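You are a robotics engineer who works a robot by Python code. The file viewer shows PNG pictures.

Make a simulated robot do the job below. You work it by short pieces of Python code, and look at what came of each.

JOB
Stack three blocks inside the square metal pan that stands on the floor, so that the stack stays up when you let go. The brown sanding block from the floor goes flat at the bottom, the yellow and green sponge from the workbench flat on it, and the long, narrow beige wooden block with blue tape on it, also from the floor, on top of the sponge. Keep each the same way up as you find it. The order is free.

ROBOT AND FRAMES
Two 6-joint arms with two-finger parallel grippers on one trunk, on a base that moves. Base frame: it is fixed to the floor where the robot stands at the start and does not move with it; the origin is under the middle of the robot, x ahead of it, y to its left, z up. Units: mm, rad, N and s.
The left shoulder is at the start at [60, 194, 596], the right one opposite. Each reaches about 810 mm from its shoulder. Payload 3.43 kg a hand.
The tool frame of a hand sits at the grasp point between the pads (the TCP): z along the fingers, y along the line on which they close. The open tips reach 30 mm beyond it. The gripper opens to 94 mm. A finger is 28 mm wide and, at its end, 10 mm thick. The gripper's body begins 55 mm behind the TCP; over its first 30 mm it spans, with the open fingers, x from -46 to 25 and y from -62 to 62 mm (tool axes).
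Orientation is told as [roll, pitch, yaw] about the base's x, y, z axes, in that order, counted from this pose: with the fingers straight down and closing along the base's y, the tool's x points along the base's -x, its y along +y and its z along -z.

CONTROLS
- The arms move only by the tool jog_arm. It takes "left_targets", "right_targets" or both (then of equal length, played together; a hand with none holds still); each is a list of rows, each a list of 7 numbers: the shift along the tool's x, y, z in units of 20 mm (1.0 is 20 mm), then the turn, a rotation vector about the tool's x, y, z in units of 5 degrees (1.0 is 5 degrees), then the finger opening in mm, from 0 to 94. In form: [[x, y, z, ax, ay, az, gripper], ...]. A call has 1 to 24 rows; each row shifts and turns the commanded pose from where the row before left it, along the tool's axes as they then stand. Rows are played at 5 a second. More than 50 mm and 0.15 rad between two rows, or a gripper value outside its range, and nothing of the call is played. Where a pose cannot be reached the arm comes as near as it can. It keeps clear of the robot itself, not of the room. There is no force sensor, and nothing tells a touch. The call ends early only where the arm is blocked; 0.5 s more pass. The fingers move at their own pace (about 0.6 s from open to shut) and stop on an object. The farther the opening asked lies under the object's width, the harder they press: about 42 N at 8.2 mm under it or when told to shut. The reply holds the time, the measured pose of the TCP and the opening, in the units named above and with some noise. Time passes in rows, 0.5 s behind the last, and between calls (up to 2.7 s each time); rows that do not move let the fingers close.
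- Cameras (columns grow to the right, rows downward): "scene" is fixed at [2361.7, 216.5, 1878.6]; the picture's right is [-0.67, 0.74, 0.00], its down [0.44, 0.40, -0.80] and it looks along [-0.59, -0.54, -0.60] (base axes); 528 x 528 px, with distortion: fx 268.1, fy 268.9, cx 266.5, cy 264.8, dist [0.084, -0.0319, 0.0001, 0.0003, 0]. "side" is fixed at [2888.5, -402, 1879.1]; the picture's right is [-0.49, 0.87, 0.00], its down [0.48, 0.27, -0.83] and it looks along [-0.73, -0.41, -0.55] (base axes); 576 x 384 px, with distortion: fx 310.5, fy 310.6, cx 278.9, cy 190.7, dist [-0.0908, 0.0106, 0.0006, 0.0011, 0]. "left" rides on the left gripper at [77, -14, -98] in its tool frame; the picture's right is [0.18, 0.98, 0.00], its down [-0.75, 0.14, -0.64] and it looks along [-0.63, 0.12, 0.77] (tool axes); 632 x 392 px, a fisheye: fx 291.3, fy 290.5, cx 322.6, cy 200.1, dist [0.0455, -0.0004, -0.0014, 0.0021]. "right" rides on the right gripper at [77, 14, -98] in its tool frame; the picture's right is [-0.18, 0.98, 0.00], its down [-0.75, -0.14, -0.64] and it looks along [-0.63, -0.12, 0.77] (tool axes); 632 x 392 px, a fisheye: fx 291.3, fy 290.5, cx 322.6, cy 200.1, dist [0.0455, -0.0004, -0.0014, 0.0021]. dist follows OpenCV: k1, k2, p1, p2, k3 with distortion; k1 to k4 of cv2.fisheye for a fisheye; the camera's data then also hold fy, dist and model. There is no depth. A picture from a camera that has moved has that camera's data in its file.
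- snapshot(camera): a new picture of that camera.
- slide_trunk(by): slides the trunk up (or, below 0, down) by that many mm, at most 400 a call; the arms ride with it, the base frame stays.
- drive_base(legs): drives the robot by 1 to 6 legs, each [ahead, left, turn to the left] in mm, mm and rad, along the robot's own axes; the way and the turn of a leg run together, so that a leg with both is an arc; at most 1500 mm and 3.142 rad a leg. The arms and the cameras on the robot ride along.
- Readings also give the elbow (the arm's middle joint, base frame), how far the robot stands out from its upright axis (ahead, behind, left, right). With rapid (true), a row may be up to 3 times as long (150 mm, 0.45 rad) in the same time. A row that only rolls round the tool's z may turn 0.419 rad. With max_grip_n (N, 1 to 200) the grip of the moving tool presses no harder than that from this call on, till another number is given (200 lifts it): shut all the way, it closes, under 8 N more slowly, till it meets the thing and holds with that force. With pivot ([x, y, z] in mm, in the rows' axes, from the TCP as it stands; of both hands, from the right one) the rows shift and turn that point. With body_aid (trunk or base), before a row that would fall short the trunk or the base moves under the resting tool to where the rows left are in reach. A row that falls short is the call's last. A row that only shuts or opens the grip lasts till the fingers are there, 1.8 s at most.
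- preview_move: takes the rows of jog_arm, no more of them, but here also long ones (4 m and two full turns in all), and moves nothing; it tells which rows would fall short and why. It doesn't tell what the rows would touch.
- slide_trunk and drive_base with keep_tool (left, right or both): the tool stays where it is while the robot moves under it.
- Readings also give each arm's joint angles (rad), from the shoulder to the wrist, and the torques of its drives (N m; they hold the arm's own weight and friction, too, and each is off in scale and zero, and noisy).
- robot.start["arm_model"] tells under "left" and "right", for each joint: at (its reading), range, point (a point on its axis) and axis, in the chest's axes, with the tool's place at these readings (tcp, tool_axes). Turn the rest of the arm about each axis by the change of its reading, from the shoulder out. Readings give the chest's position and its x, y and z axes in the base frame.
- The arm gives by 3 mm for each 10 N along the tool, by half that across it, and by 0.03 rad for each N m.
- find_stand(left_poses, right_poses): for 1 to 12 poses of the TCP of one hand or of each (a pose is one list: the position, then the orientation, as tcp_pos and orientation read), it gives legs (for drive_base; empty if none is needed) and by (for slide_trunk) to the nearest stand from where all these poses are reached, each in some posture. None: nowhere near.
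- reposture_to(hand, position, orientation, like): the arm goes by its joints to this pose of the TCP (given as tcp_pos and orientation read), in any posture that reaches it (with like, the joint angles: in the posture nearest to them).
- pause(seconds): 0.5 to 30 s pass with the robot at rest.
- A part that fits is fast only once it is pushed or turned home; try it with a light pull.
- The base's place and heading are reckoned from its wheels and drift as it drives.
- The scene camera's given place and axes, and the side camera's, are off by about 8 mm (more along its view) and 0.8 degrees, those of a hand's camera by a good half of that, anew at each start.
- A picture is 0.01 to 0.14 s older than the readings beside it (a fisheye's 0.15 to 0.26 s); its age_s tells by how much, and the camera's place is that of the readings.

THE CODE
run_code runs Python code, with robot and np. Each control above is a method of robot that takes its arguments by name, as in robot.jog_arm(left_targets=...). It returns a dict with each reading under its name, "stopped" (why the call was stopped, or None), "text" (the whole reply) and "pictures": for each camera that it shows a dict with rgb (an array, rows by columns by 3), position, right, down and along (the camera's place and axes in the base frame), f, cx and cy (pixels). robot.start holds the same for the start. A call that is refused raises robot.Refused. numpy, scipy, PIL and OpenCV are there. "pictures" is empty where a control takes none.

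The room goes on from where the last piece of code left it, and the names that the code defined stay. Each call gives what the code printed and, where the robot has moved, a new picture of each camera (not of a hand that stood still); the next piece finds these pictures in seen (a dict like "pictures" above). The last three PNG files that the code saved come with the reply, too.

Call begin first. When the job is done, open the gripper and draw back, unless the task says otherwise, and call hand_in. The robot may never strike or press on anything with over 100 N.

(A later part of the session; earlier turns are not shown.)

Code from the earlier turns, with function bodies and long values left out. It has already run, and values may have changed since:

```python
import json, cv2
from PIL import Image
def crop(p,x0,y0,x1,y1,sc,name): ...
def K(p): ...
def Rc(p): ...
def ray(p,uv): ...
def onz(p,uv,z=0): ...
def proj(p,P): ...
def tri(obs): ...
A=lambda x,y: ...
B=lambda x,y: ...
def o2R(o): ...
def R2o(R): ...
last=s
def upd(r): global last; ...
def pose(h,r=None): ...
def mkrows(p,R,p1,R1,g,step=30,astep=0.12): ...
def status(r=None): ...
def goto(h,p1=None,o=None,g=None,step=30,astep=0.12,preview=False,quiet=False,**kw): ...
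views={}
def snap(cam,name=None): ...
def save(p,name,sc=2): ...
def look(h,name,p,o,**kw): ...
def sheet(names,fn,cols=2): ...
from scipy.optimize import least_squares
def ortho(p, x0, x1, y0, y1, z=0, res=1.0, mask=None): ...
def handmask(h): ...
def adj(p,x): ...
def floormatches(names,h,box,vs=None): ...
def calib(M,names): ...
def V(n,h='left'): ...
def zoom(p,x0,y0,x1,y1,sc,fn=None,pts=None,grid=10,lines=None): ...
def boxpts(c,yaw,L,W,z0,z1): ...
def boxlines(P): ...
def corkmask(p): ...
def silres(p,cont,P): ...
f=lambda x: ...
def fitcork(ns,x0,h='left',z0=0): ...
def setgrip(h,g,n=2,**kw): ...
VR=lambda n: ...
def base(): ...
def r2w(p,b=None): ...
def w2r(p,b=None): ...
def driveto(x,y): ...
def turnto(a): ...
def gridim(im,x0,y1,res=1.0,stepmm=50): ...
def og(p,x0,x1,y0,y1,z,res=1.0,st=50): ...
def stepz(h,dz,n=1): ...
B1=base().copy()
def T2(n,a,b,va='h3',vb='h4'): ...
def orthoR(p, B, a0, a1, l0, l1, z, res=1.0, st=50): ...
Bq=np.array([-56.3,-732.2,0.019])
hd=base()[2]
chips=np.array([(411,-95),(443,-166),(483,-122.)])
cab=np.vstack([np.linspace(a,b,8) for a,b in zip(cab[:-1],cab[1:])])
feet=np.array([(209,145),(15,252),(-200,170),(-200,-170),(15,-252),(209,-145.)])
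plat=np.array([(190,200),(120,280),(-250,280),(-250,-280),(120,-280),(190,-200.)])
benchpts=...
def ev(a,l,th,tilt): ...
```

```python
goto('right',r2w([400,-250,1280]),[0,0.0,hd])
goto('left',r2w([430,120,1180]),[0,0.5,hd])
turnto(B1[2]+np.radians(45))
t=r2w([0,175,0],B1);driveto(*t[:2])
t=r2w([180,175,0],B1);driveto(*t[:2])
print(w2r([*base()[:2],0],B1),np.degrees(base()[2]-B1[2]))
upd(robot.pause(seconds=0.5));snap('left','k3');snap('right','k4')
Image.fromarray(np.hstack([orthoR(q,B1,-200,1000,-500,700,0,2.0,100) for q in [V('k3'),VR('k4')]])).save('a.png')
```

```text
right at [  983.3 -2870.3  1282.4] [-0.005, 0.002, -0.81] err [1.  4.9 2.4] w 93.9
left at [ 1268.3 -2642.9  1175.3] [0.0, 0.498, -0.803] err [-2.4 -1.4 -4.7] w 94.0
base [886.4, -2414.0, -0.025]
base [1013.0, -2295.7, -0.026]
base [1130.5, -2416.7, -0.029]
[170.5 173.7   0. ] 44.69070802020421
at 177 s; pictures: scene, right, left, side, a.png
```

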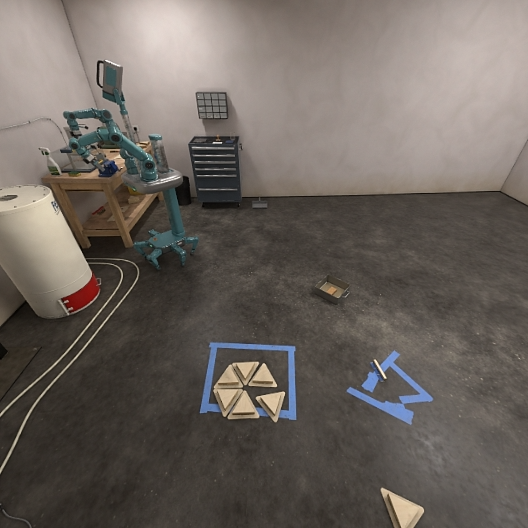

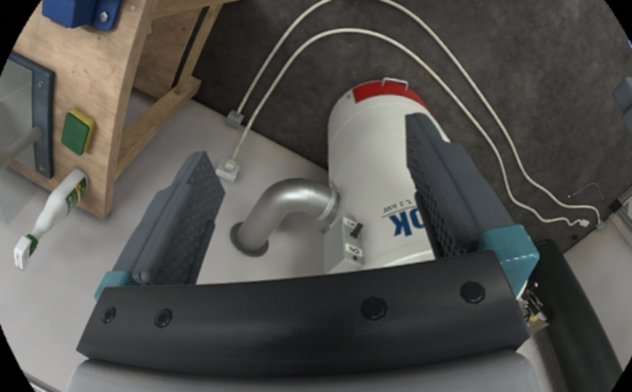

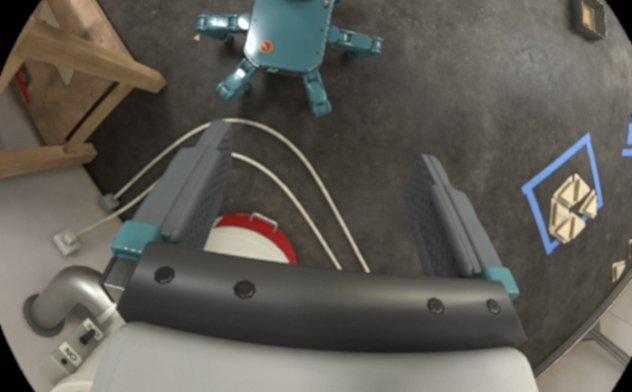

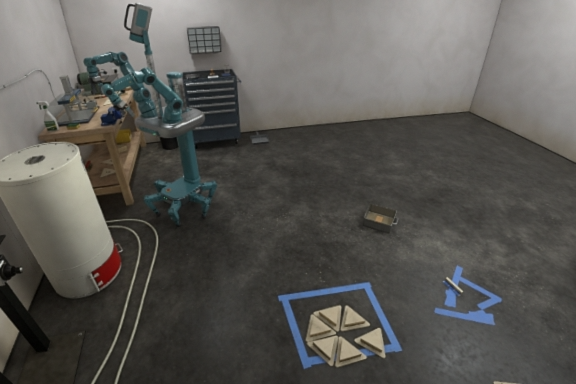

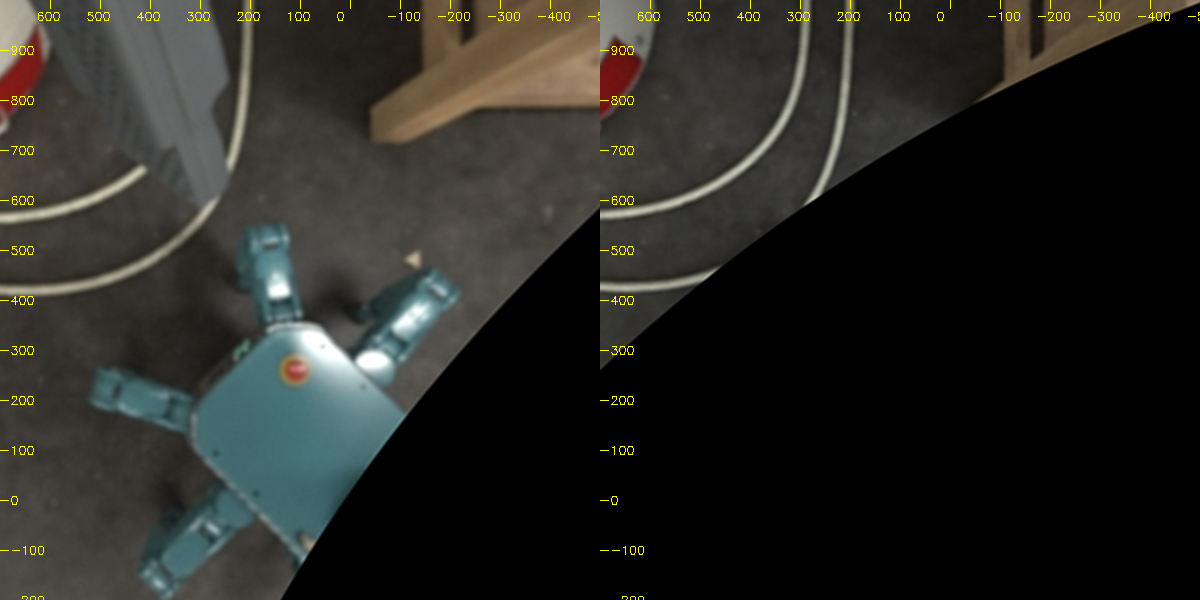

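```python
t=r2w([280,180,0],B1);driveto(*t[:2])
print(w2r([*base()[:2],0],B1),np.degrees(base()[2]-B1[2]))
upd(robot.pause(seconds=0.5));snap('left','k5')
bw=lambda a,l,z:r2w([a,l,z],B1)
YB=B1[2]
print(w2r(pose('right')[0],B1))
goto('right',bw(1048,-90,914),[0,-0.3,YB-0.12],preview=True)
goto('right',bw(900,-50,1130),[0,-0.3,YB-0.12],preview=True)
Image.fromarray(orthoR(V('k5'),B1,-200,1000,-500,700,0,2.0,100)).save('a.png')
```

```text
base [1213.8, -2495.6, -0.022]
[285.1 179.5   0. ] 45.09177847679579
[ 738.9  288.  1280.8]
every row is in reach
every row is in reach
at 179 s; pictures: scene, right, left, side, a.png
```

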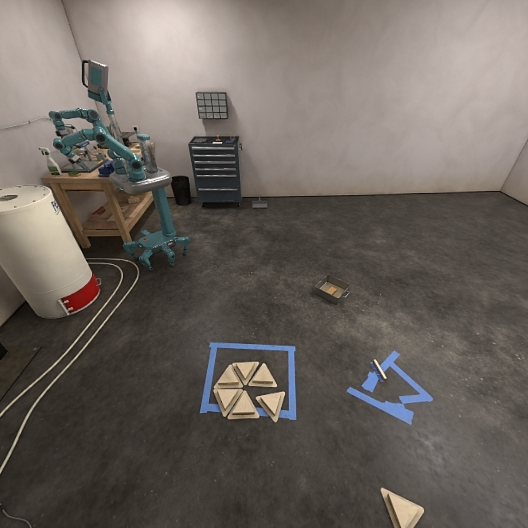

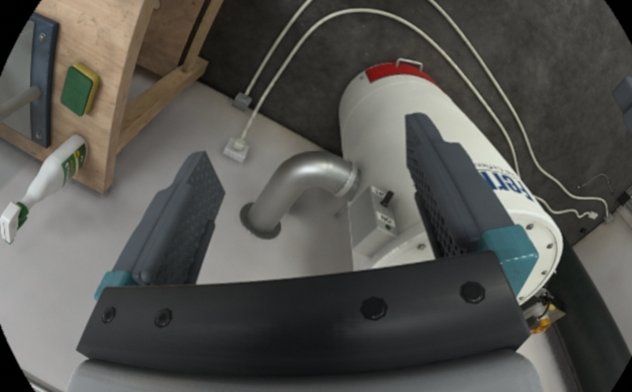

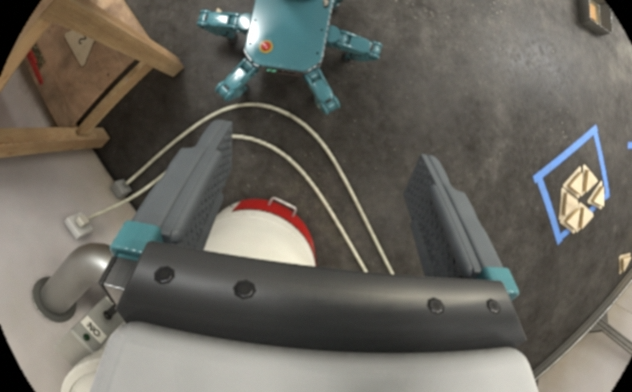

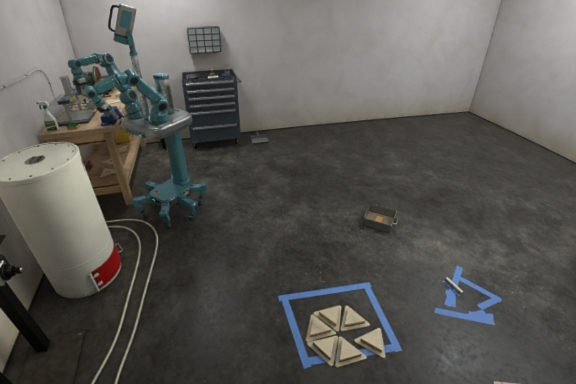

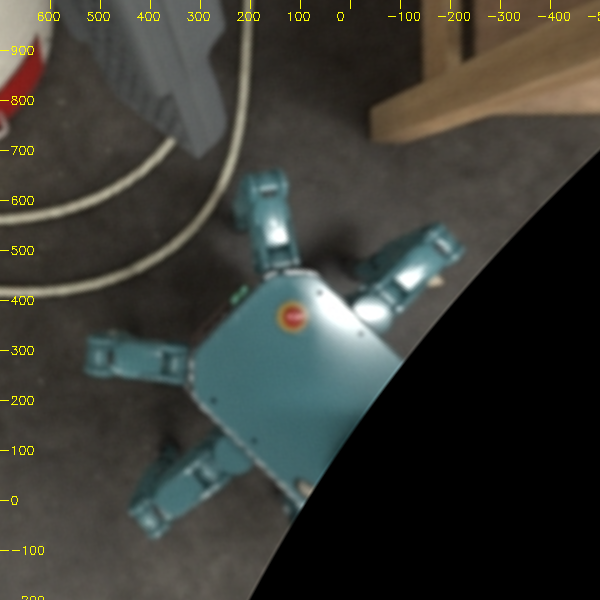

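```python
look('right','s1',bw(880,130,1130),[0,-0.1,YB-0.8])
look('right','s2',bw(950,60,1020),[0,-0.15,YB-0.8])
look('right','s3',bw(950,-50,1090),[0,-0.3,YB-0.12])
sheet(['s1','s2','s3'],'a.png');status()
Image.fromarray(np.hstack([orthoR(VR(n),B1,930,1230,-220,20,906,0.6) for n in ['s1','s2','s3']])).save('b.png')
```

```text
right at [ 1587.  -2960.5  1129.6] [-0.005, -0.103, -1.612] err [-1.6 -0.3 -0.4] w 93.9
right at [ 1588.  -3058.3  1022.8] [0.006, -0.147, -1.609] err [1.8 0.9 2.8] w 93.9
right at [ 1506.1 -3135.1  1090.2] [-0.001, -0.303, -0.927] err [-0.5  0.   0.2] w 93.9
left [1647.3, -2384.8, 1175.1] [0.002, 0.498, -0.02] w 94.0 q [-0.288, 0.637, 0.0, 1.323, -0.157, 1.763, 0.396]
right [1506.2, -3135.2, 1089.8] [-0.002, -0.303, -0.929] w 93.9 q [0.99, 0.236, 0.0, 1.621, -0.234, 0.7, 0.016]
base [1213.7, -2495.5, -0.022] chest [1211.2, -2493.1, 1156.1] trunk [-585.0, 5.0] out [589.0, 304.0, 356.0, 687.0] t 187.5
at 187 s; pictures: scene, right, side, a.png, b.png
```

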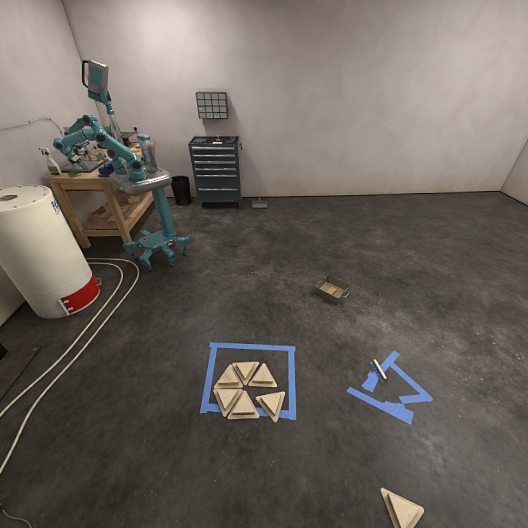

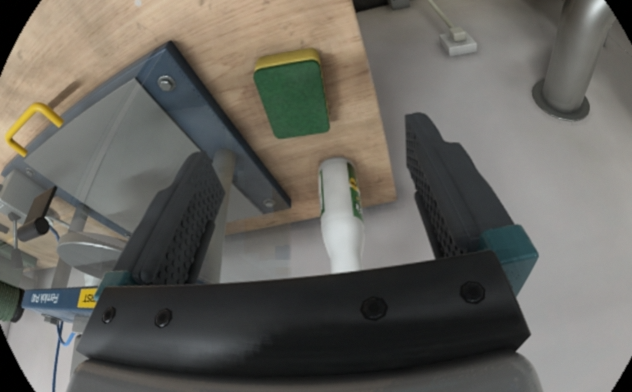

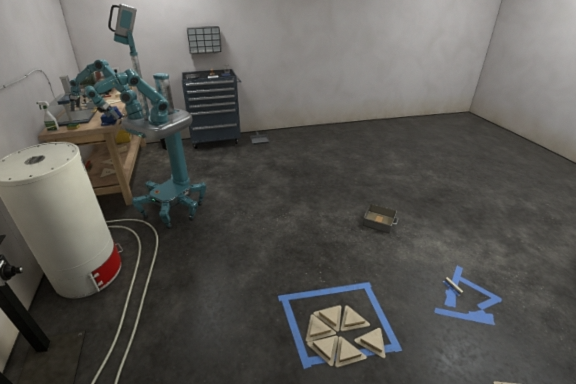

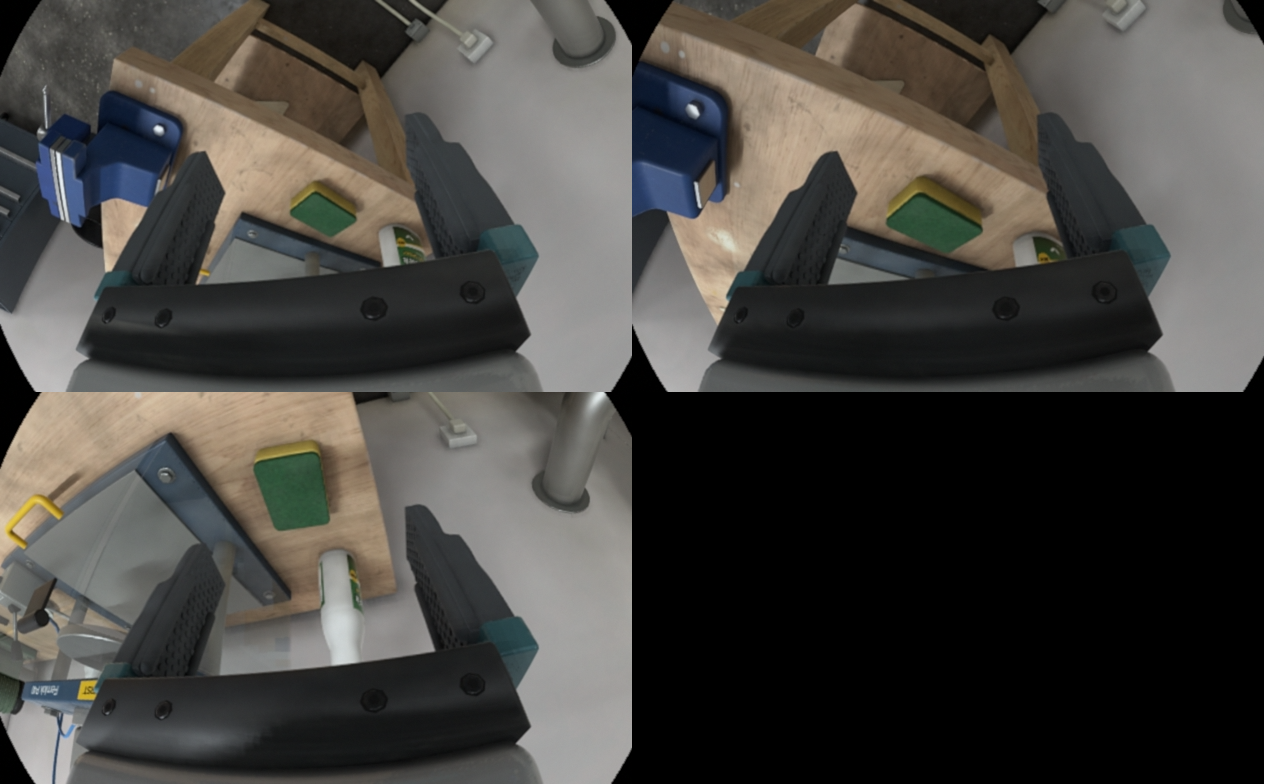

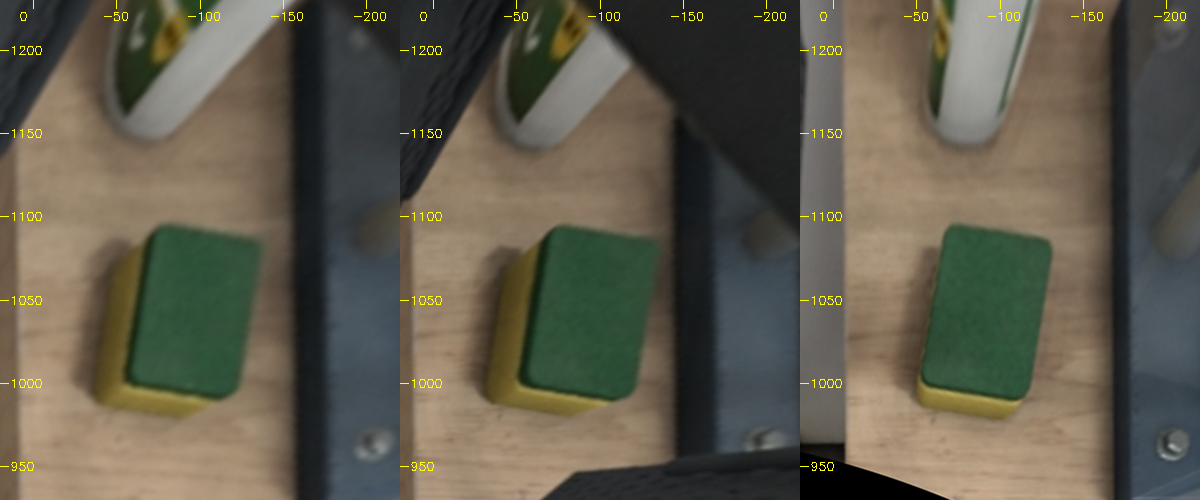

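```python
def rrect(c,yaw,L,W,z,r=8,n=5):
    u=np.array([np.cos(yaw),np.sin(yaw)]);v=np.array([-u[1],u[0]]);out=[]
    for k,(a,b) in enumerate([(1,1),(-1,1),(-1,-1),(1,-1)]):
        for t in np.linspace(k*np.pi/2,(k+1)*np.pi/2,n):
            q=np.array(c[:2])+(a*(L/2-r)+r*np.cos(t))*u+(b*(W/2-r)+r*np.sin(t))*v; out.append([*q,z])
    out=np.array(out); return np.vstack([np.linspace(a,b,3)[:-1] for a,b in zip(out,np.roll(out,-1,0))])
def blob(m,seed):
    n,l=cv2.connectedComponents(m.astype(np.uint8)); i=l[int(seed[1]),int(seed[0])]
    assert i>0
    c=max(cv2.findContours((l==i).astype(np.uint8),cv2.RETR_EXTERNAL,cv2.CHAIN_APPROX_NONE)[0],key=len)
    return c[:,0].astype(float)
def greenc(p,P):
    f=cv2.GaussianBlur(p['rgb'].astype(np.float32),(0,0),0.6); return blob((f[...,1]-f[...,0])>4,proj(p,P)[0])
def spongec(p,P):
    f=cv2.GaussianBlur(p['rgb'].astype(np.float32),(0,0),0.6); k=(f[...,1]-f[...,2])/(f[...,1]+f[...,2]+5)
    return blob(cv2.morphologyEx((((f[...,1]-f[...,0])>0)|(k>0.3)).astype(np.uint8),cv2.MORPH_CLOSE,np.ones((3,3))),proj(p,P)[0])
def polyres(p,cont,P):
    hull=cv2.convexHull(proj(p,P).astype(np.float32))
    return np.array([cv2.pointPolygonTest(hull,(float(u),float(v)),True)-0.5 for u,v in cont])
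def lsq(f,x0,sc):
    x0=np.array(x0,float);sc=np.array(sc,float)
    r=least_squares(lambda d:f(x0+(d-10)*sc),np.full(len(x0),10.),diff_step=1e-2,loss='soft_l1'); return x0+(r.x-10)*sc,np.std(r.fun)
S0=bw(1042,-93,906);ns=['s1','s2','s3']
G={n:greenc(VR(n),S0) for n in ns};SG={n:spongec(VR(n),S0) for n in ns}
sp,e=lsq(lambda x:np.concatenate([polyres(VR(n),G[n],rrect(x[:2],x[2],x[3],x[4],x[5])) for n in ns]),[*S0[:2],YB-.16,97,65,906],[1,1,.01,1,1,1]);print(sp.round(3).tolist(),e,w2r([*sp[:2],0],B1),sp[2]-YB)
sp2,e=lsq(lambda x:np.concatenate([polyres(VR(n),SG[n],np.vstack([rrect(x[:2],x[2],x[3],x[4],z) for z in x[5:7]])) for n in ns]),[*sp,876],[1,1,.01,1,1,1,1]);print(sp2.round(3).tolist(),e)
pts=np.vstack([rrect(sp2[:2],*sp2[2:5],z) for z in sp2[5:7]])
Image.fromarray(np.hstack([zoom(VR('s2'),240,160,360,270,5,pts=pts),zoom(VR('s3'),235,35,355,145,5,pts=pts)])).save('a.png')
X,e=tri([(VR('s1'),(243,213)),(VR('s3'),(171,41))]);print('press corner',w2r(X,B1),e)
X,e=tri([(VR('s1'),(139,84)),(VR('s2'),(33,47))]);print('bench screw',w2r(X,B1),e)
```

```text
[1539.691, -3229.41, -0.978, 98.823, 67.015, 908.35] 0.8508356394684413 [1041.   -91.2    0. ] -0.16865697581686834
[1539.806, -3229.357, -0.971, 92.319, 64.409, 911.928, 881.768] 0.7717577749122998
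press corner [ 932.6 -179.1  889.7] [array([-0.6, -0.3]), array([0.6, 1. ])]
bench screw [714.2 -30.8 880.4] [array([ 0.3, -0.9]), array([-0.4,  1.3])]
at 187 s; pictures: a.png
```

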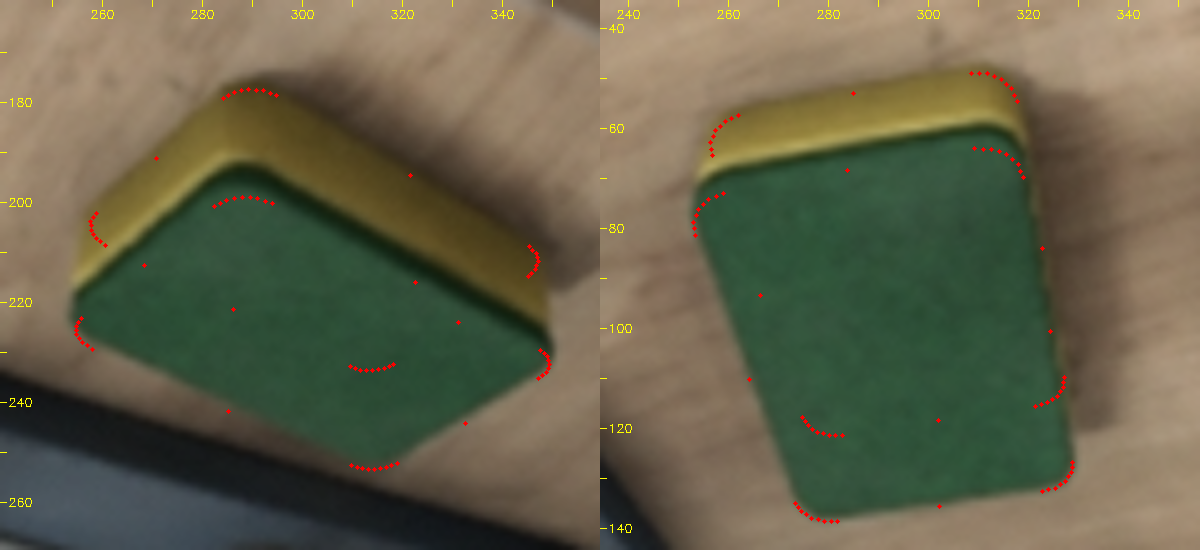

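```python
SY=-0.975;TL=0.16
us=np.array([np.cos(SY),np.sin(SY),0]);SC=np.array([1539.7,-3229.4,0])
Rg=o2R([0,-TL,SY]);Gp=SC-us*4+[0,0,879+38]
goto('right',Gp,Rg,preview=True)
goto('left',bw(700,300,1170),[0,-0.7,YB-0.75],preview=True)
goto('left',bw(700,300,1170),[0,-0.7,YB-0.75])
look('right','s4',Gp-Rg[:,2]*130+bw(0,25,0)-bw(0,0,0),Rg,step=20)
snap('left','s5');save(views['s5'],'a.png');status()
```

```text
every row is in reach
every row is in reach
left at [ 1588.7 -2713.4  1171. ] [0.005, -0.699, -1.565] err [ 1.4 -0.7  1. ] w 94.0
right at [ 1544.2 -3189.7  1043.3] [-0.002, -0.158, -0.967] err [ 0.3  2.  -2. ] w 93.9
left [1589.1, -2713.0, 1170.8] [0.002, -0.699, -1.56] w 94.0 q [-0.784, 0.644, 0.0, 1.684, 0.421, 0.586, -1.08]
right [1544.3, -3189.8, 1043.5] [-0.002, -0.16, -0.967] w 93.9 q [0.984, 0.595, 0.0, 1.094, -0.213, 1.007, 0.017]
base [1213.7, -2495.5, -0.022] chest [1212.2, -2493.2, 1155.6] trunk [-585.0, 5.0] out [444.0, 304.0, 356.0, 738.0] t 193.2
at 193 s; pictures: scene, right, left, side, a.png
```

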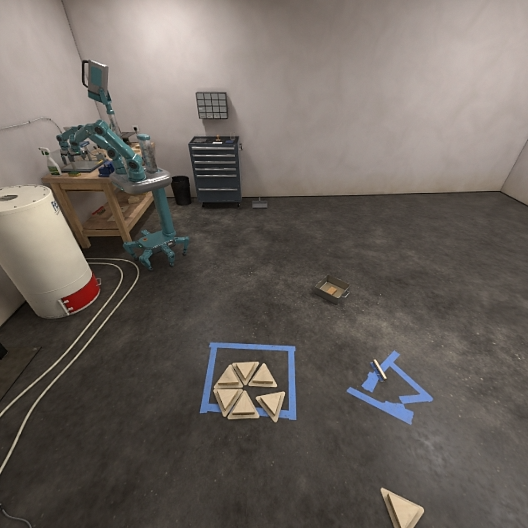

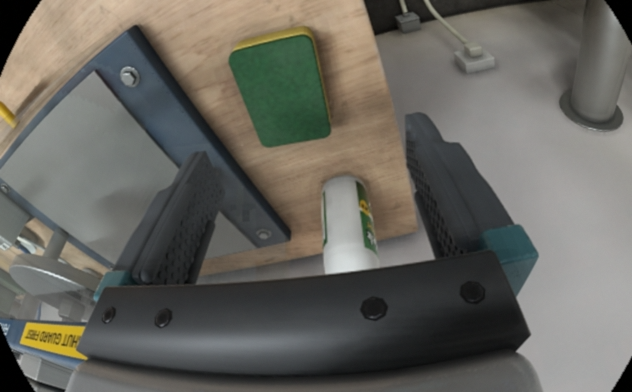

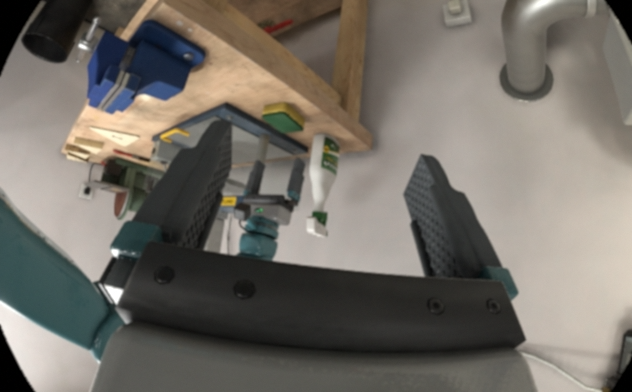

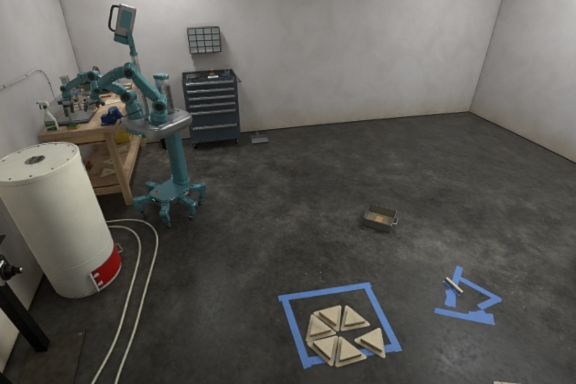

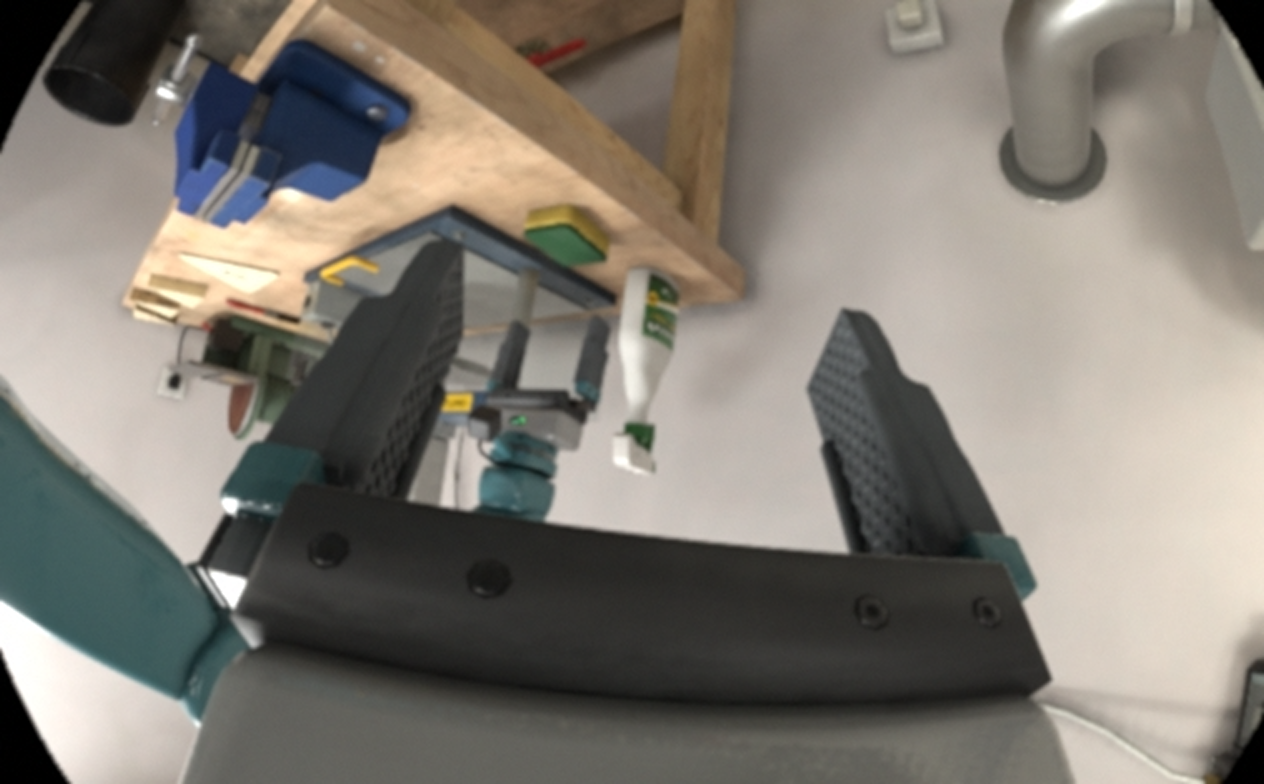

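```python
def fitsp(n,x0,h='right',ztop=908.35):
    p=V(n,h);g=greenc(p,[*x0[:2],ztop])
    x,e=lsq(lambda x:polyres(p,g,rrect(x[:2],x[2],sp[3],sp[4],ztop)),x0[:3],[1,1,.01]);print('sponge',x.round(3).tolist(),round(e,2));return x
x=fitsp('s4',sp)
if np.hypot(*(x[:2]-SC[:2]))<6:
    look('right','s6',Gp-Rg[:,2]*48,Rg,step=15)
    x=fitsp('s6',sp); snap('left','s7')
    zoom(V('s7'),180,60,380,260,4,'a.png')
```

```text
sponge [1539.244, -3227.815, -0.978] 0.51
right at [ 1533.2 -3222.6   965.3] [-0.002, -0.156, -0.978] err [ 0.  -2.8  0.9] w 93.9
sponge [1540.294, -3230.185, -0.974] 0.5
at 195 s; pictures: scene, right, side, a.png
```

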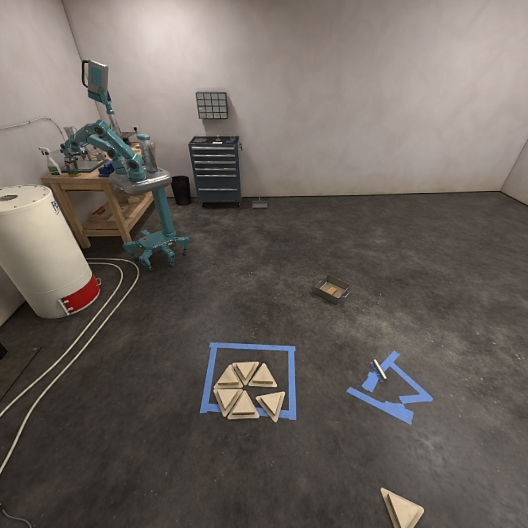

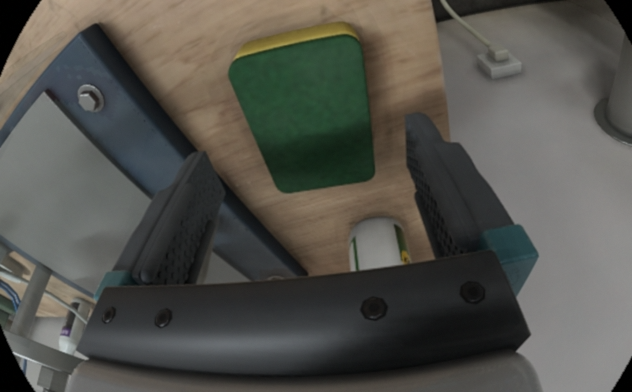

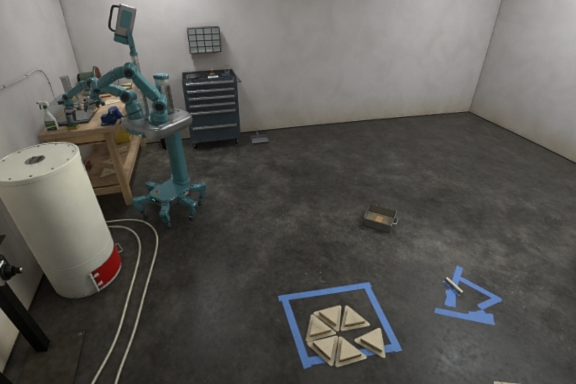

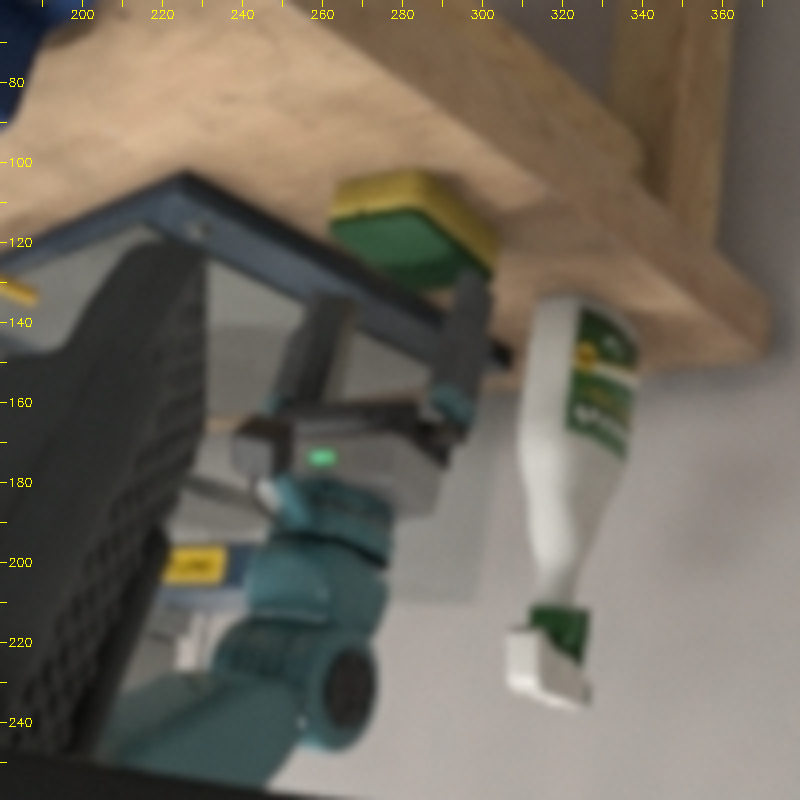

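```python
look('right','s8',Gp+[0.3,-0.4,0],Rg,step=8,g=90)
x=fitsp('s8',sp); snap('left','s9')
zoom(V('s9'),180,60,380,260,4,'a.png');print(last['right_joint torques'])
```

```text
right at [ 1536.8 -3223.8   918.5] [0.009, -0.165, -0.981] err [-1.   2.7  1.5] w 90.1
sponge [1539.635, -3228.921, -0.976] 1.17
[-3.24, -20.21, -0.52, -7.4, 0.04, -0.08, -0.09]
at 198 s; pictures: scene, right, side, a.png
```

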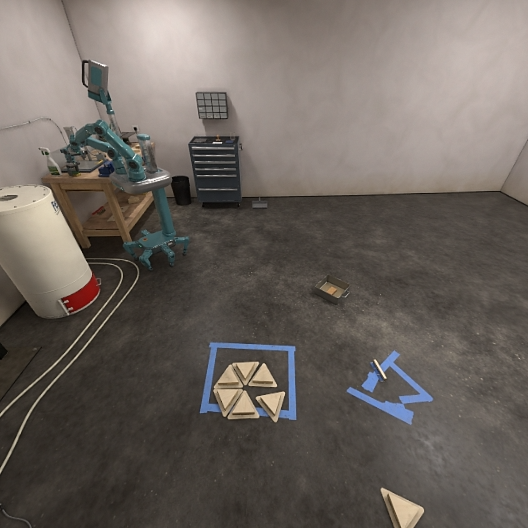

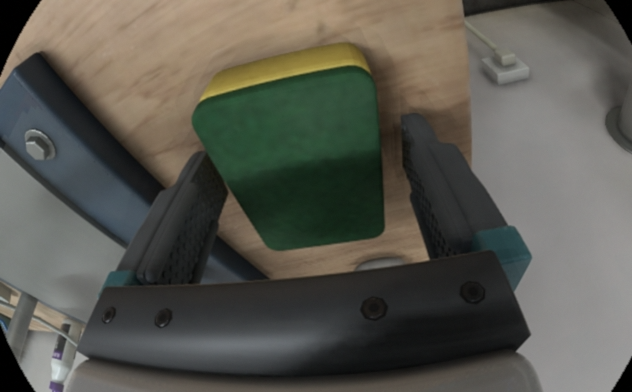

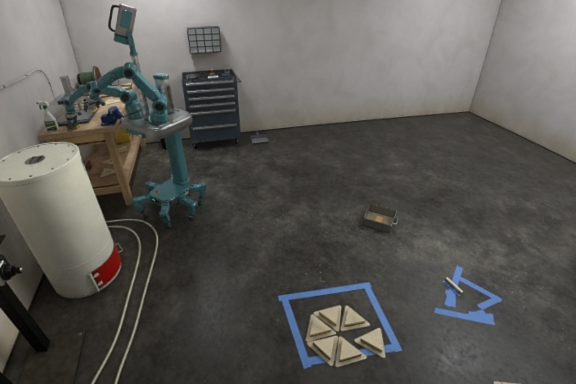

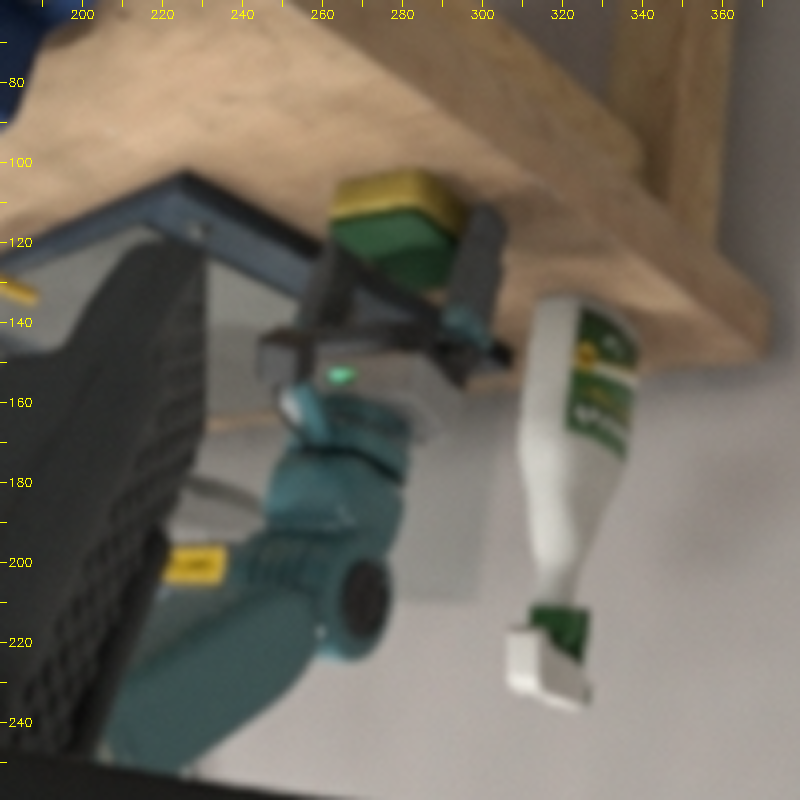

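```python
setgrip('right',0,5,max_grip_n=10)
upd(robot.pause(seconds=0.5))
gs=pose('right');gso=last['right_orientation'];snap('right','t1');print(last['right_gripper_width'])
xs=fitsp('t1',sp)
look('right','t2',gs[0]-Rg[:,2]*30,None,step=8)
snap('left','t3');sheet(['t1','t2'],'a.png');zoom(V('t3'),180,60,380,260,4,'b.png');
```

```text
width 50.7 [1536.8, -3223.7, 918.3] [0.009, -0.167, -0.981]
50.7
sponge [1537.771, -3228.982, -0.985] 6.72
right at [ 1534.8 -3221.2   946.7] [0.009, -0.167, -0.981] err [ 0.7 -1.5 -1.2] w 50.5
at 204 s; pictures: scene, right, side, a.png, b.png
```

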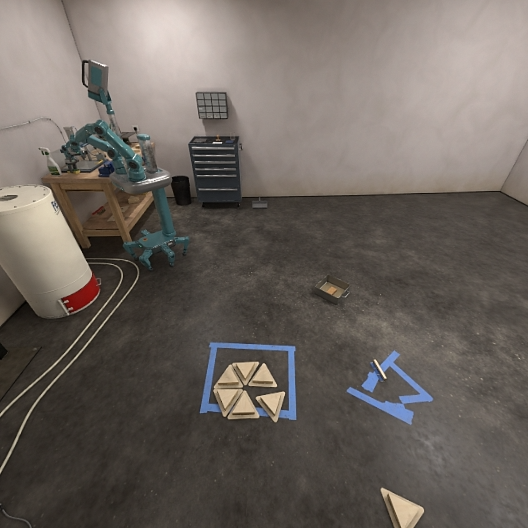

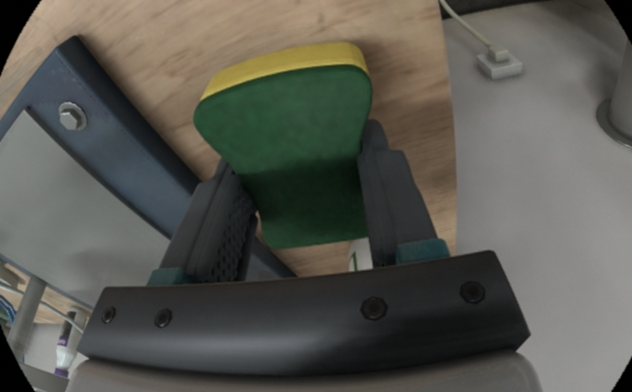

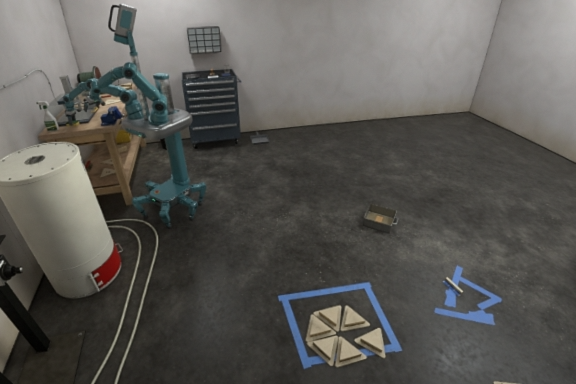

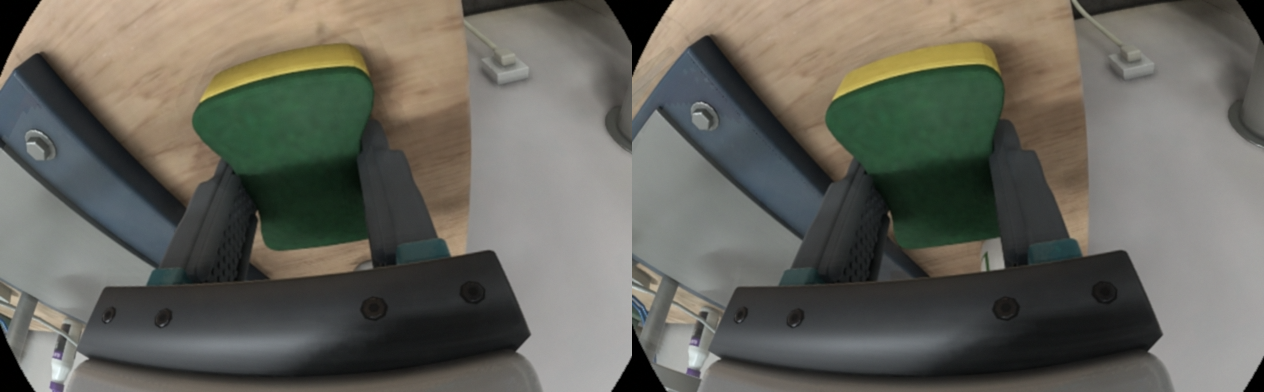

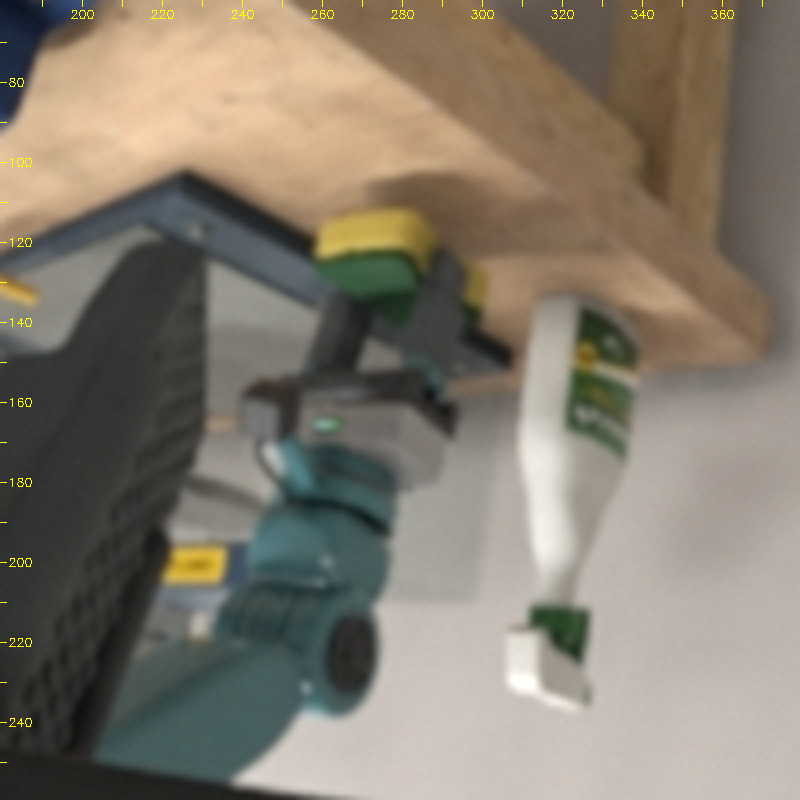

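```python
Rg_m=o2R(gso)
goto('right',gs[0]-Rg[:,2]*130+bw(0,20,0)-bw(0,0,0),None,step=15)
goto('right',bw(950,0,1120),None,step=20)
goto('left',r2w([430,150,1180]),[0,0.5,base()[2]])
goto('right',r2w([400,-250,1130]),[0,-0.167,base()[2]-0.3],step=25)
t=r2w([150,178,0],B1);driveto(*t[:2])
t=r2w([-150,178,0],B1);driveto(*t[:2])
status()
upd(robot.pause(seconds=0.5));snap('left','k6');snap('right','t4')
Image.fromarray(orthoR(V('k6'),B1,-200,1000,-500,700,0,2.0,100)).save('a.png')
```

```text
right at [ 1540.1 -3192.9  1046.4] [0.005, -0.158, -0.978] err [ 0.5 -0.1 -0.2] w 50.5
right at [ 1543.1 -3099.6  1121.5] [0.004, -0.165, -0.977] err [0.3 1.  1.5] w 50.5
left at [ 1645.4 -2352.8  1177.2] [-0.002, 0.503, -0.023] err [-1.5  2.2 -2.8] w 94.0
right at [ 1606.7 -2756.8  1128.4] [-0.001, -0.164, -0.317] err [-1.4 -2.6 -1.6] w 50.5
base [1123.7, -2394.5, -0.021]
base [913.0, -2190.7, -0.025]
left [1346.3, -2055.0, 1176.8] [0.0, 0.502, -0.023] w 94.0 q [-0.23, 0.592, 0.0, 1.356, -0.185, 1.768, 0.339]
right [1309.0, -2455.9, 1127.4] [0.004, -0.169, -0.319] w 50.5 q [-0.044, 0.077, 0.0, 2.11, -0.532, 0.874, 0.639]
base [913.0, -2190.7, -0.025] chest [913.0, -2194.5, 1155.4] trunk [-585.0, 5.0] out [584.0, 305.0, 355.0, 366.0] t 221.5
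at 222 s; pictures: scene, right, left, side, a.png
```

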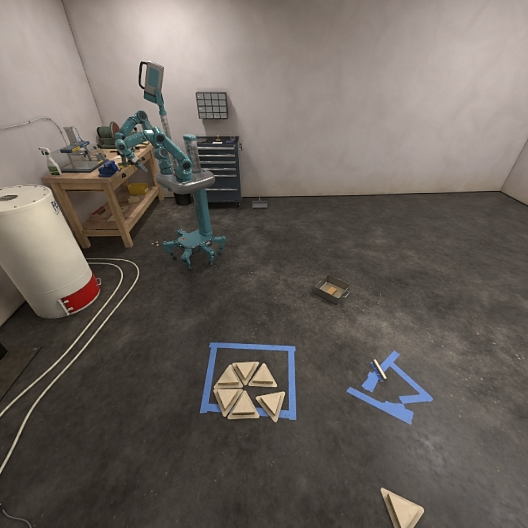

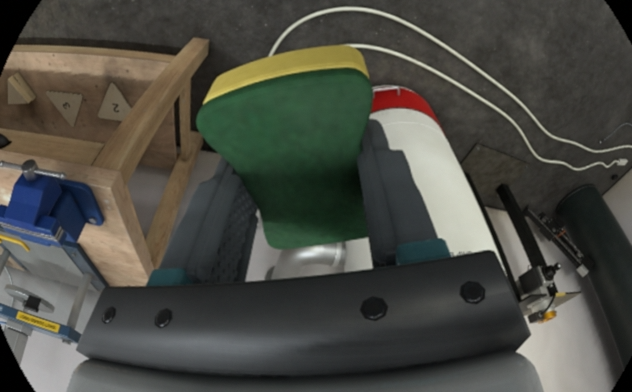

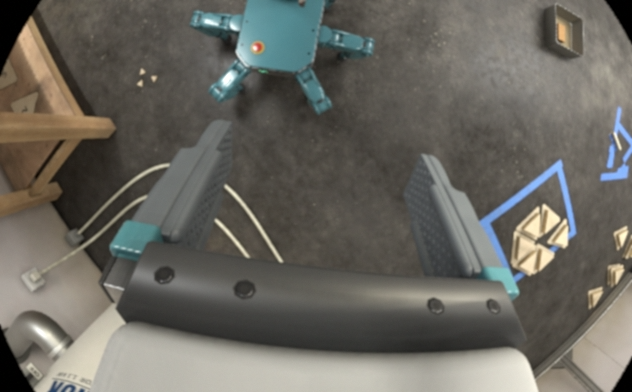

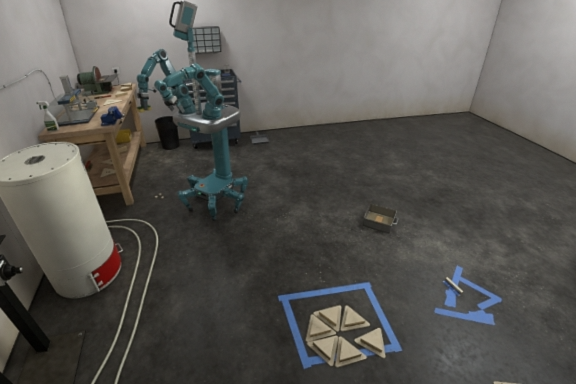

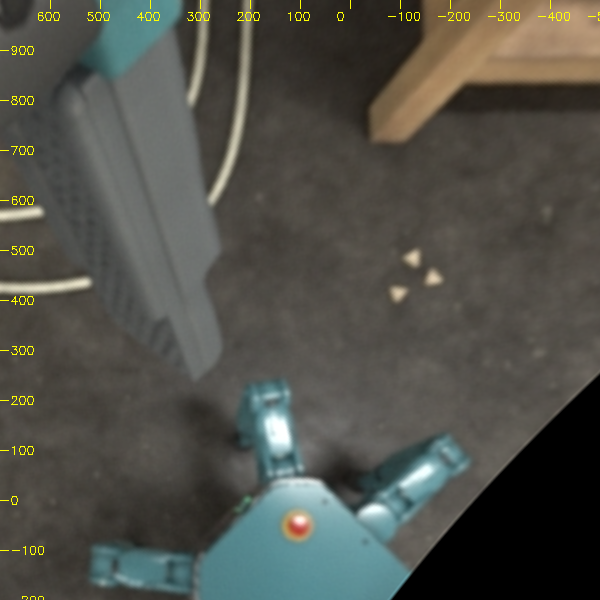

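```python
goto('left',r2w([400,200,1000]),[0,0,base()[2]])
goto('right',r2w([400,-180,1000]),[0,-0.167,base()[2]],step=20)
upd(robot.slide_trunk(by=-400));upd(robot.slide_trunk(by=-160))
driveto(-170,-1450);driveto(-180,-607);turnto(0.0)
upd(robot.pause(seconds=0.5));snap('left','u1');snap('right','u2');status()
Image.fromarray(np.hstack([og(p,150,650,-920,-420,100,1.0) for p in [V('u1'),VR('u2')]])).save('a.png')
```

```text
left at [ 1320.2 -2000.3   999.6] [-0.002, 0.008, -0.023] err [ 2.3  0.5 -0.4] w 94.0
right at [ 1305.3 -2381.2  1001. ] [-0.001, -0.164, -0.025] err [-3.  -0.7  1. ] w 50.5
base [-154.8, -1477.2, 0.008]
base [-179.1, -611.4, 0.016]
base [-181.7, -614.1, 0.001]
left [222.5, -411.4, 440.0] [0.001, 0.008, 0.0] w 94.0 q [-0.024, 0.447, 0.0, 2.159, -0.606, 0.644, 0.536]
right [216.1, -793.3, 440.7] [-0.003, -0.163, 0.002] w 50.5 q [-0.098, 0.4, 0.0, 2.321, -0.937, 0.456, 0.927]
base [-181.7, -614.1, 0.001] chest [-178.3, -614.6, 597.0] trunk [-26.0, 564.0] out [458.0, 324.0, 355.0, 356.0] t 260.6
at 261 s; pictures: scene, right, left, side, a.png
```

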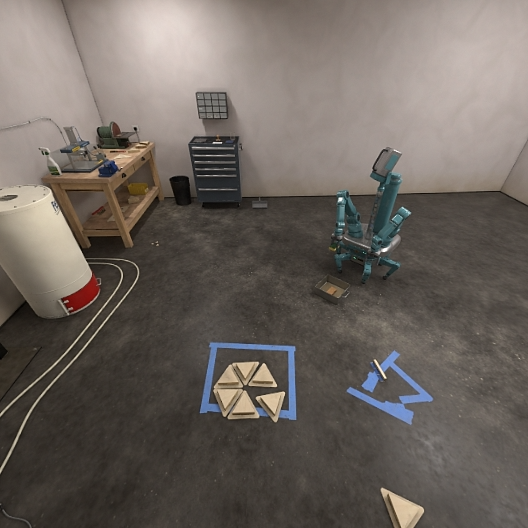

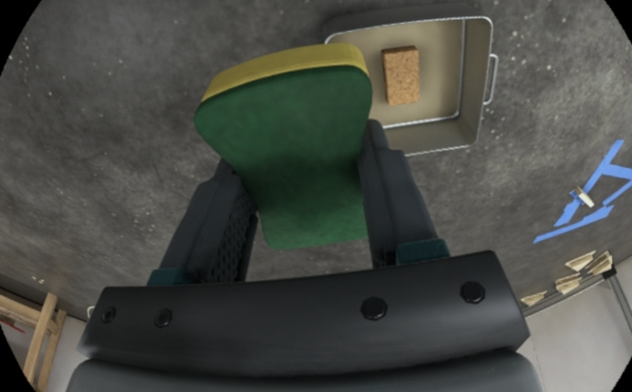

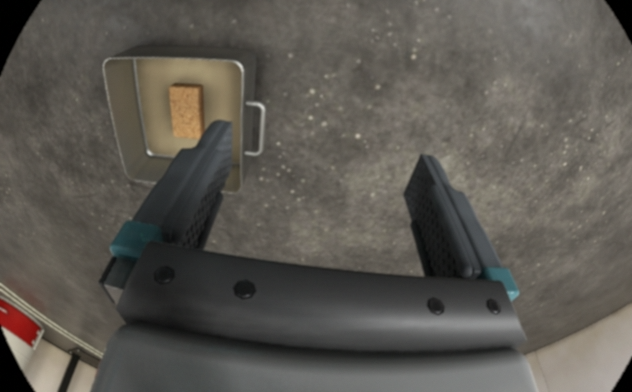

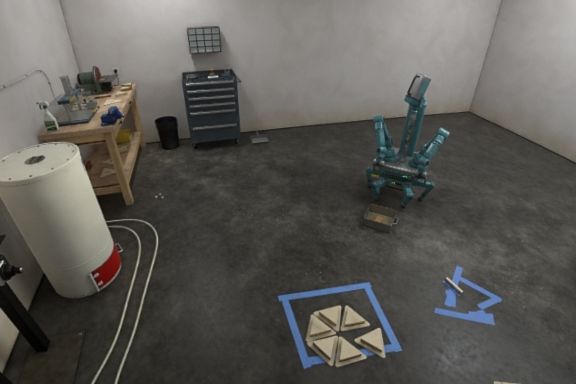

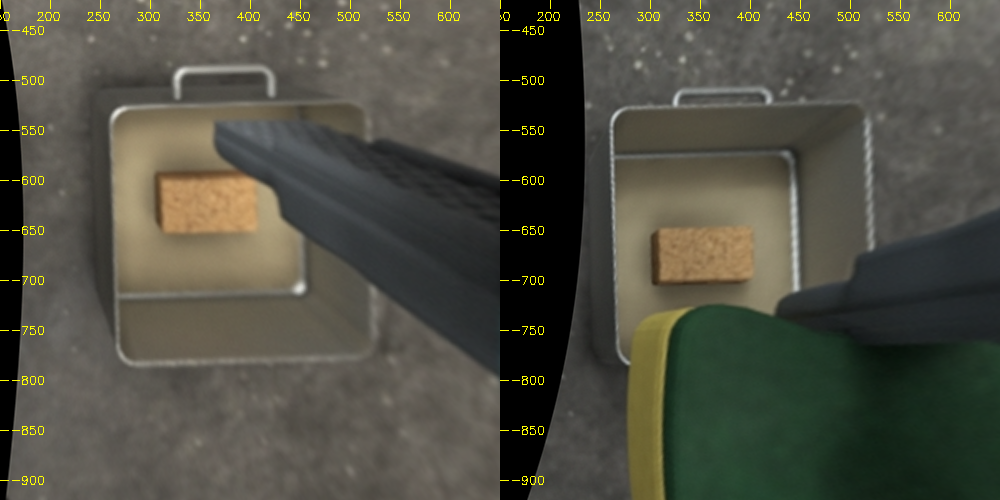

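```python
driveto(-57,-600)
look('right','u3',[345,-800,260],[0,-0.167,0.025])
look('left','u4',[400,-470,300],[0,0,-1.45])
Image.fromarray(np.hstack([og(p,290,500,-750,-550,31,0.4) for p in [VR('u3'),V('u4')]])).save('a.png')
status()
```

```text
base [-61.8, -602.9, -0.006]
right at [ 344.  -802.   261.6] [0.001, -0.17, 0.023] err [-1.  -2.   1.6] w 50.5
left at [ 402.5 -470.2  299.8] [-0.004, -0.002, -1.455] err [ 2.5 -0.2 -0.2] w 94.0
left [402.4, -470.1, 300.1] [-0.003, -0.005, -1.451] w 94.0 q [-0.068, 0.976, 0.0, 1.861, -0.834, 0.475, -0.6]
right [344.0, -802.4, 261.6] [0.001, -0.17, 0.024] w 50.5 q [0.171, 0.944, 0.0, 2.199, -2.211, 0.384, 1.984]
base [-61.6, -602.9, -0.006] chest [-57.2, -599.9, 597.7] trunk [-26.0, 564.0] out [523.0, 309.0, 356.0, 357.0] t 269.3
at 269 s; pictures: scene, right, left, side, a.png
```

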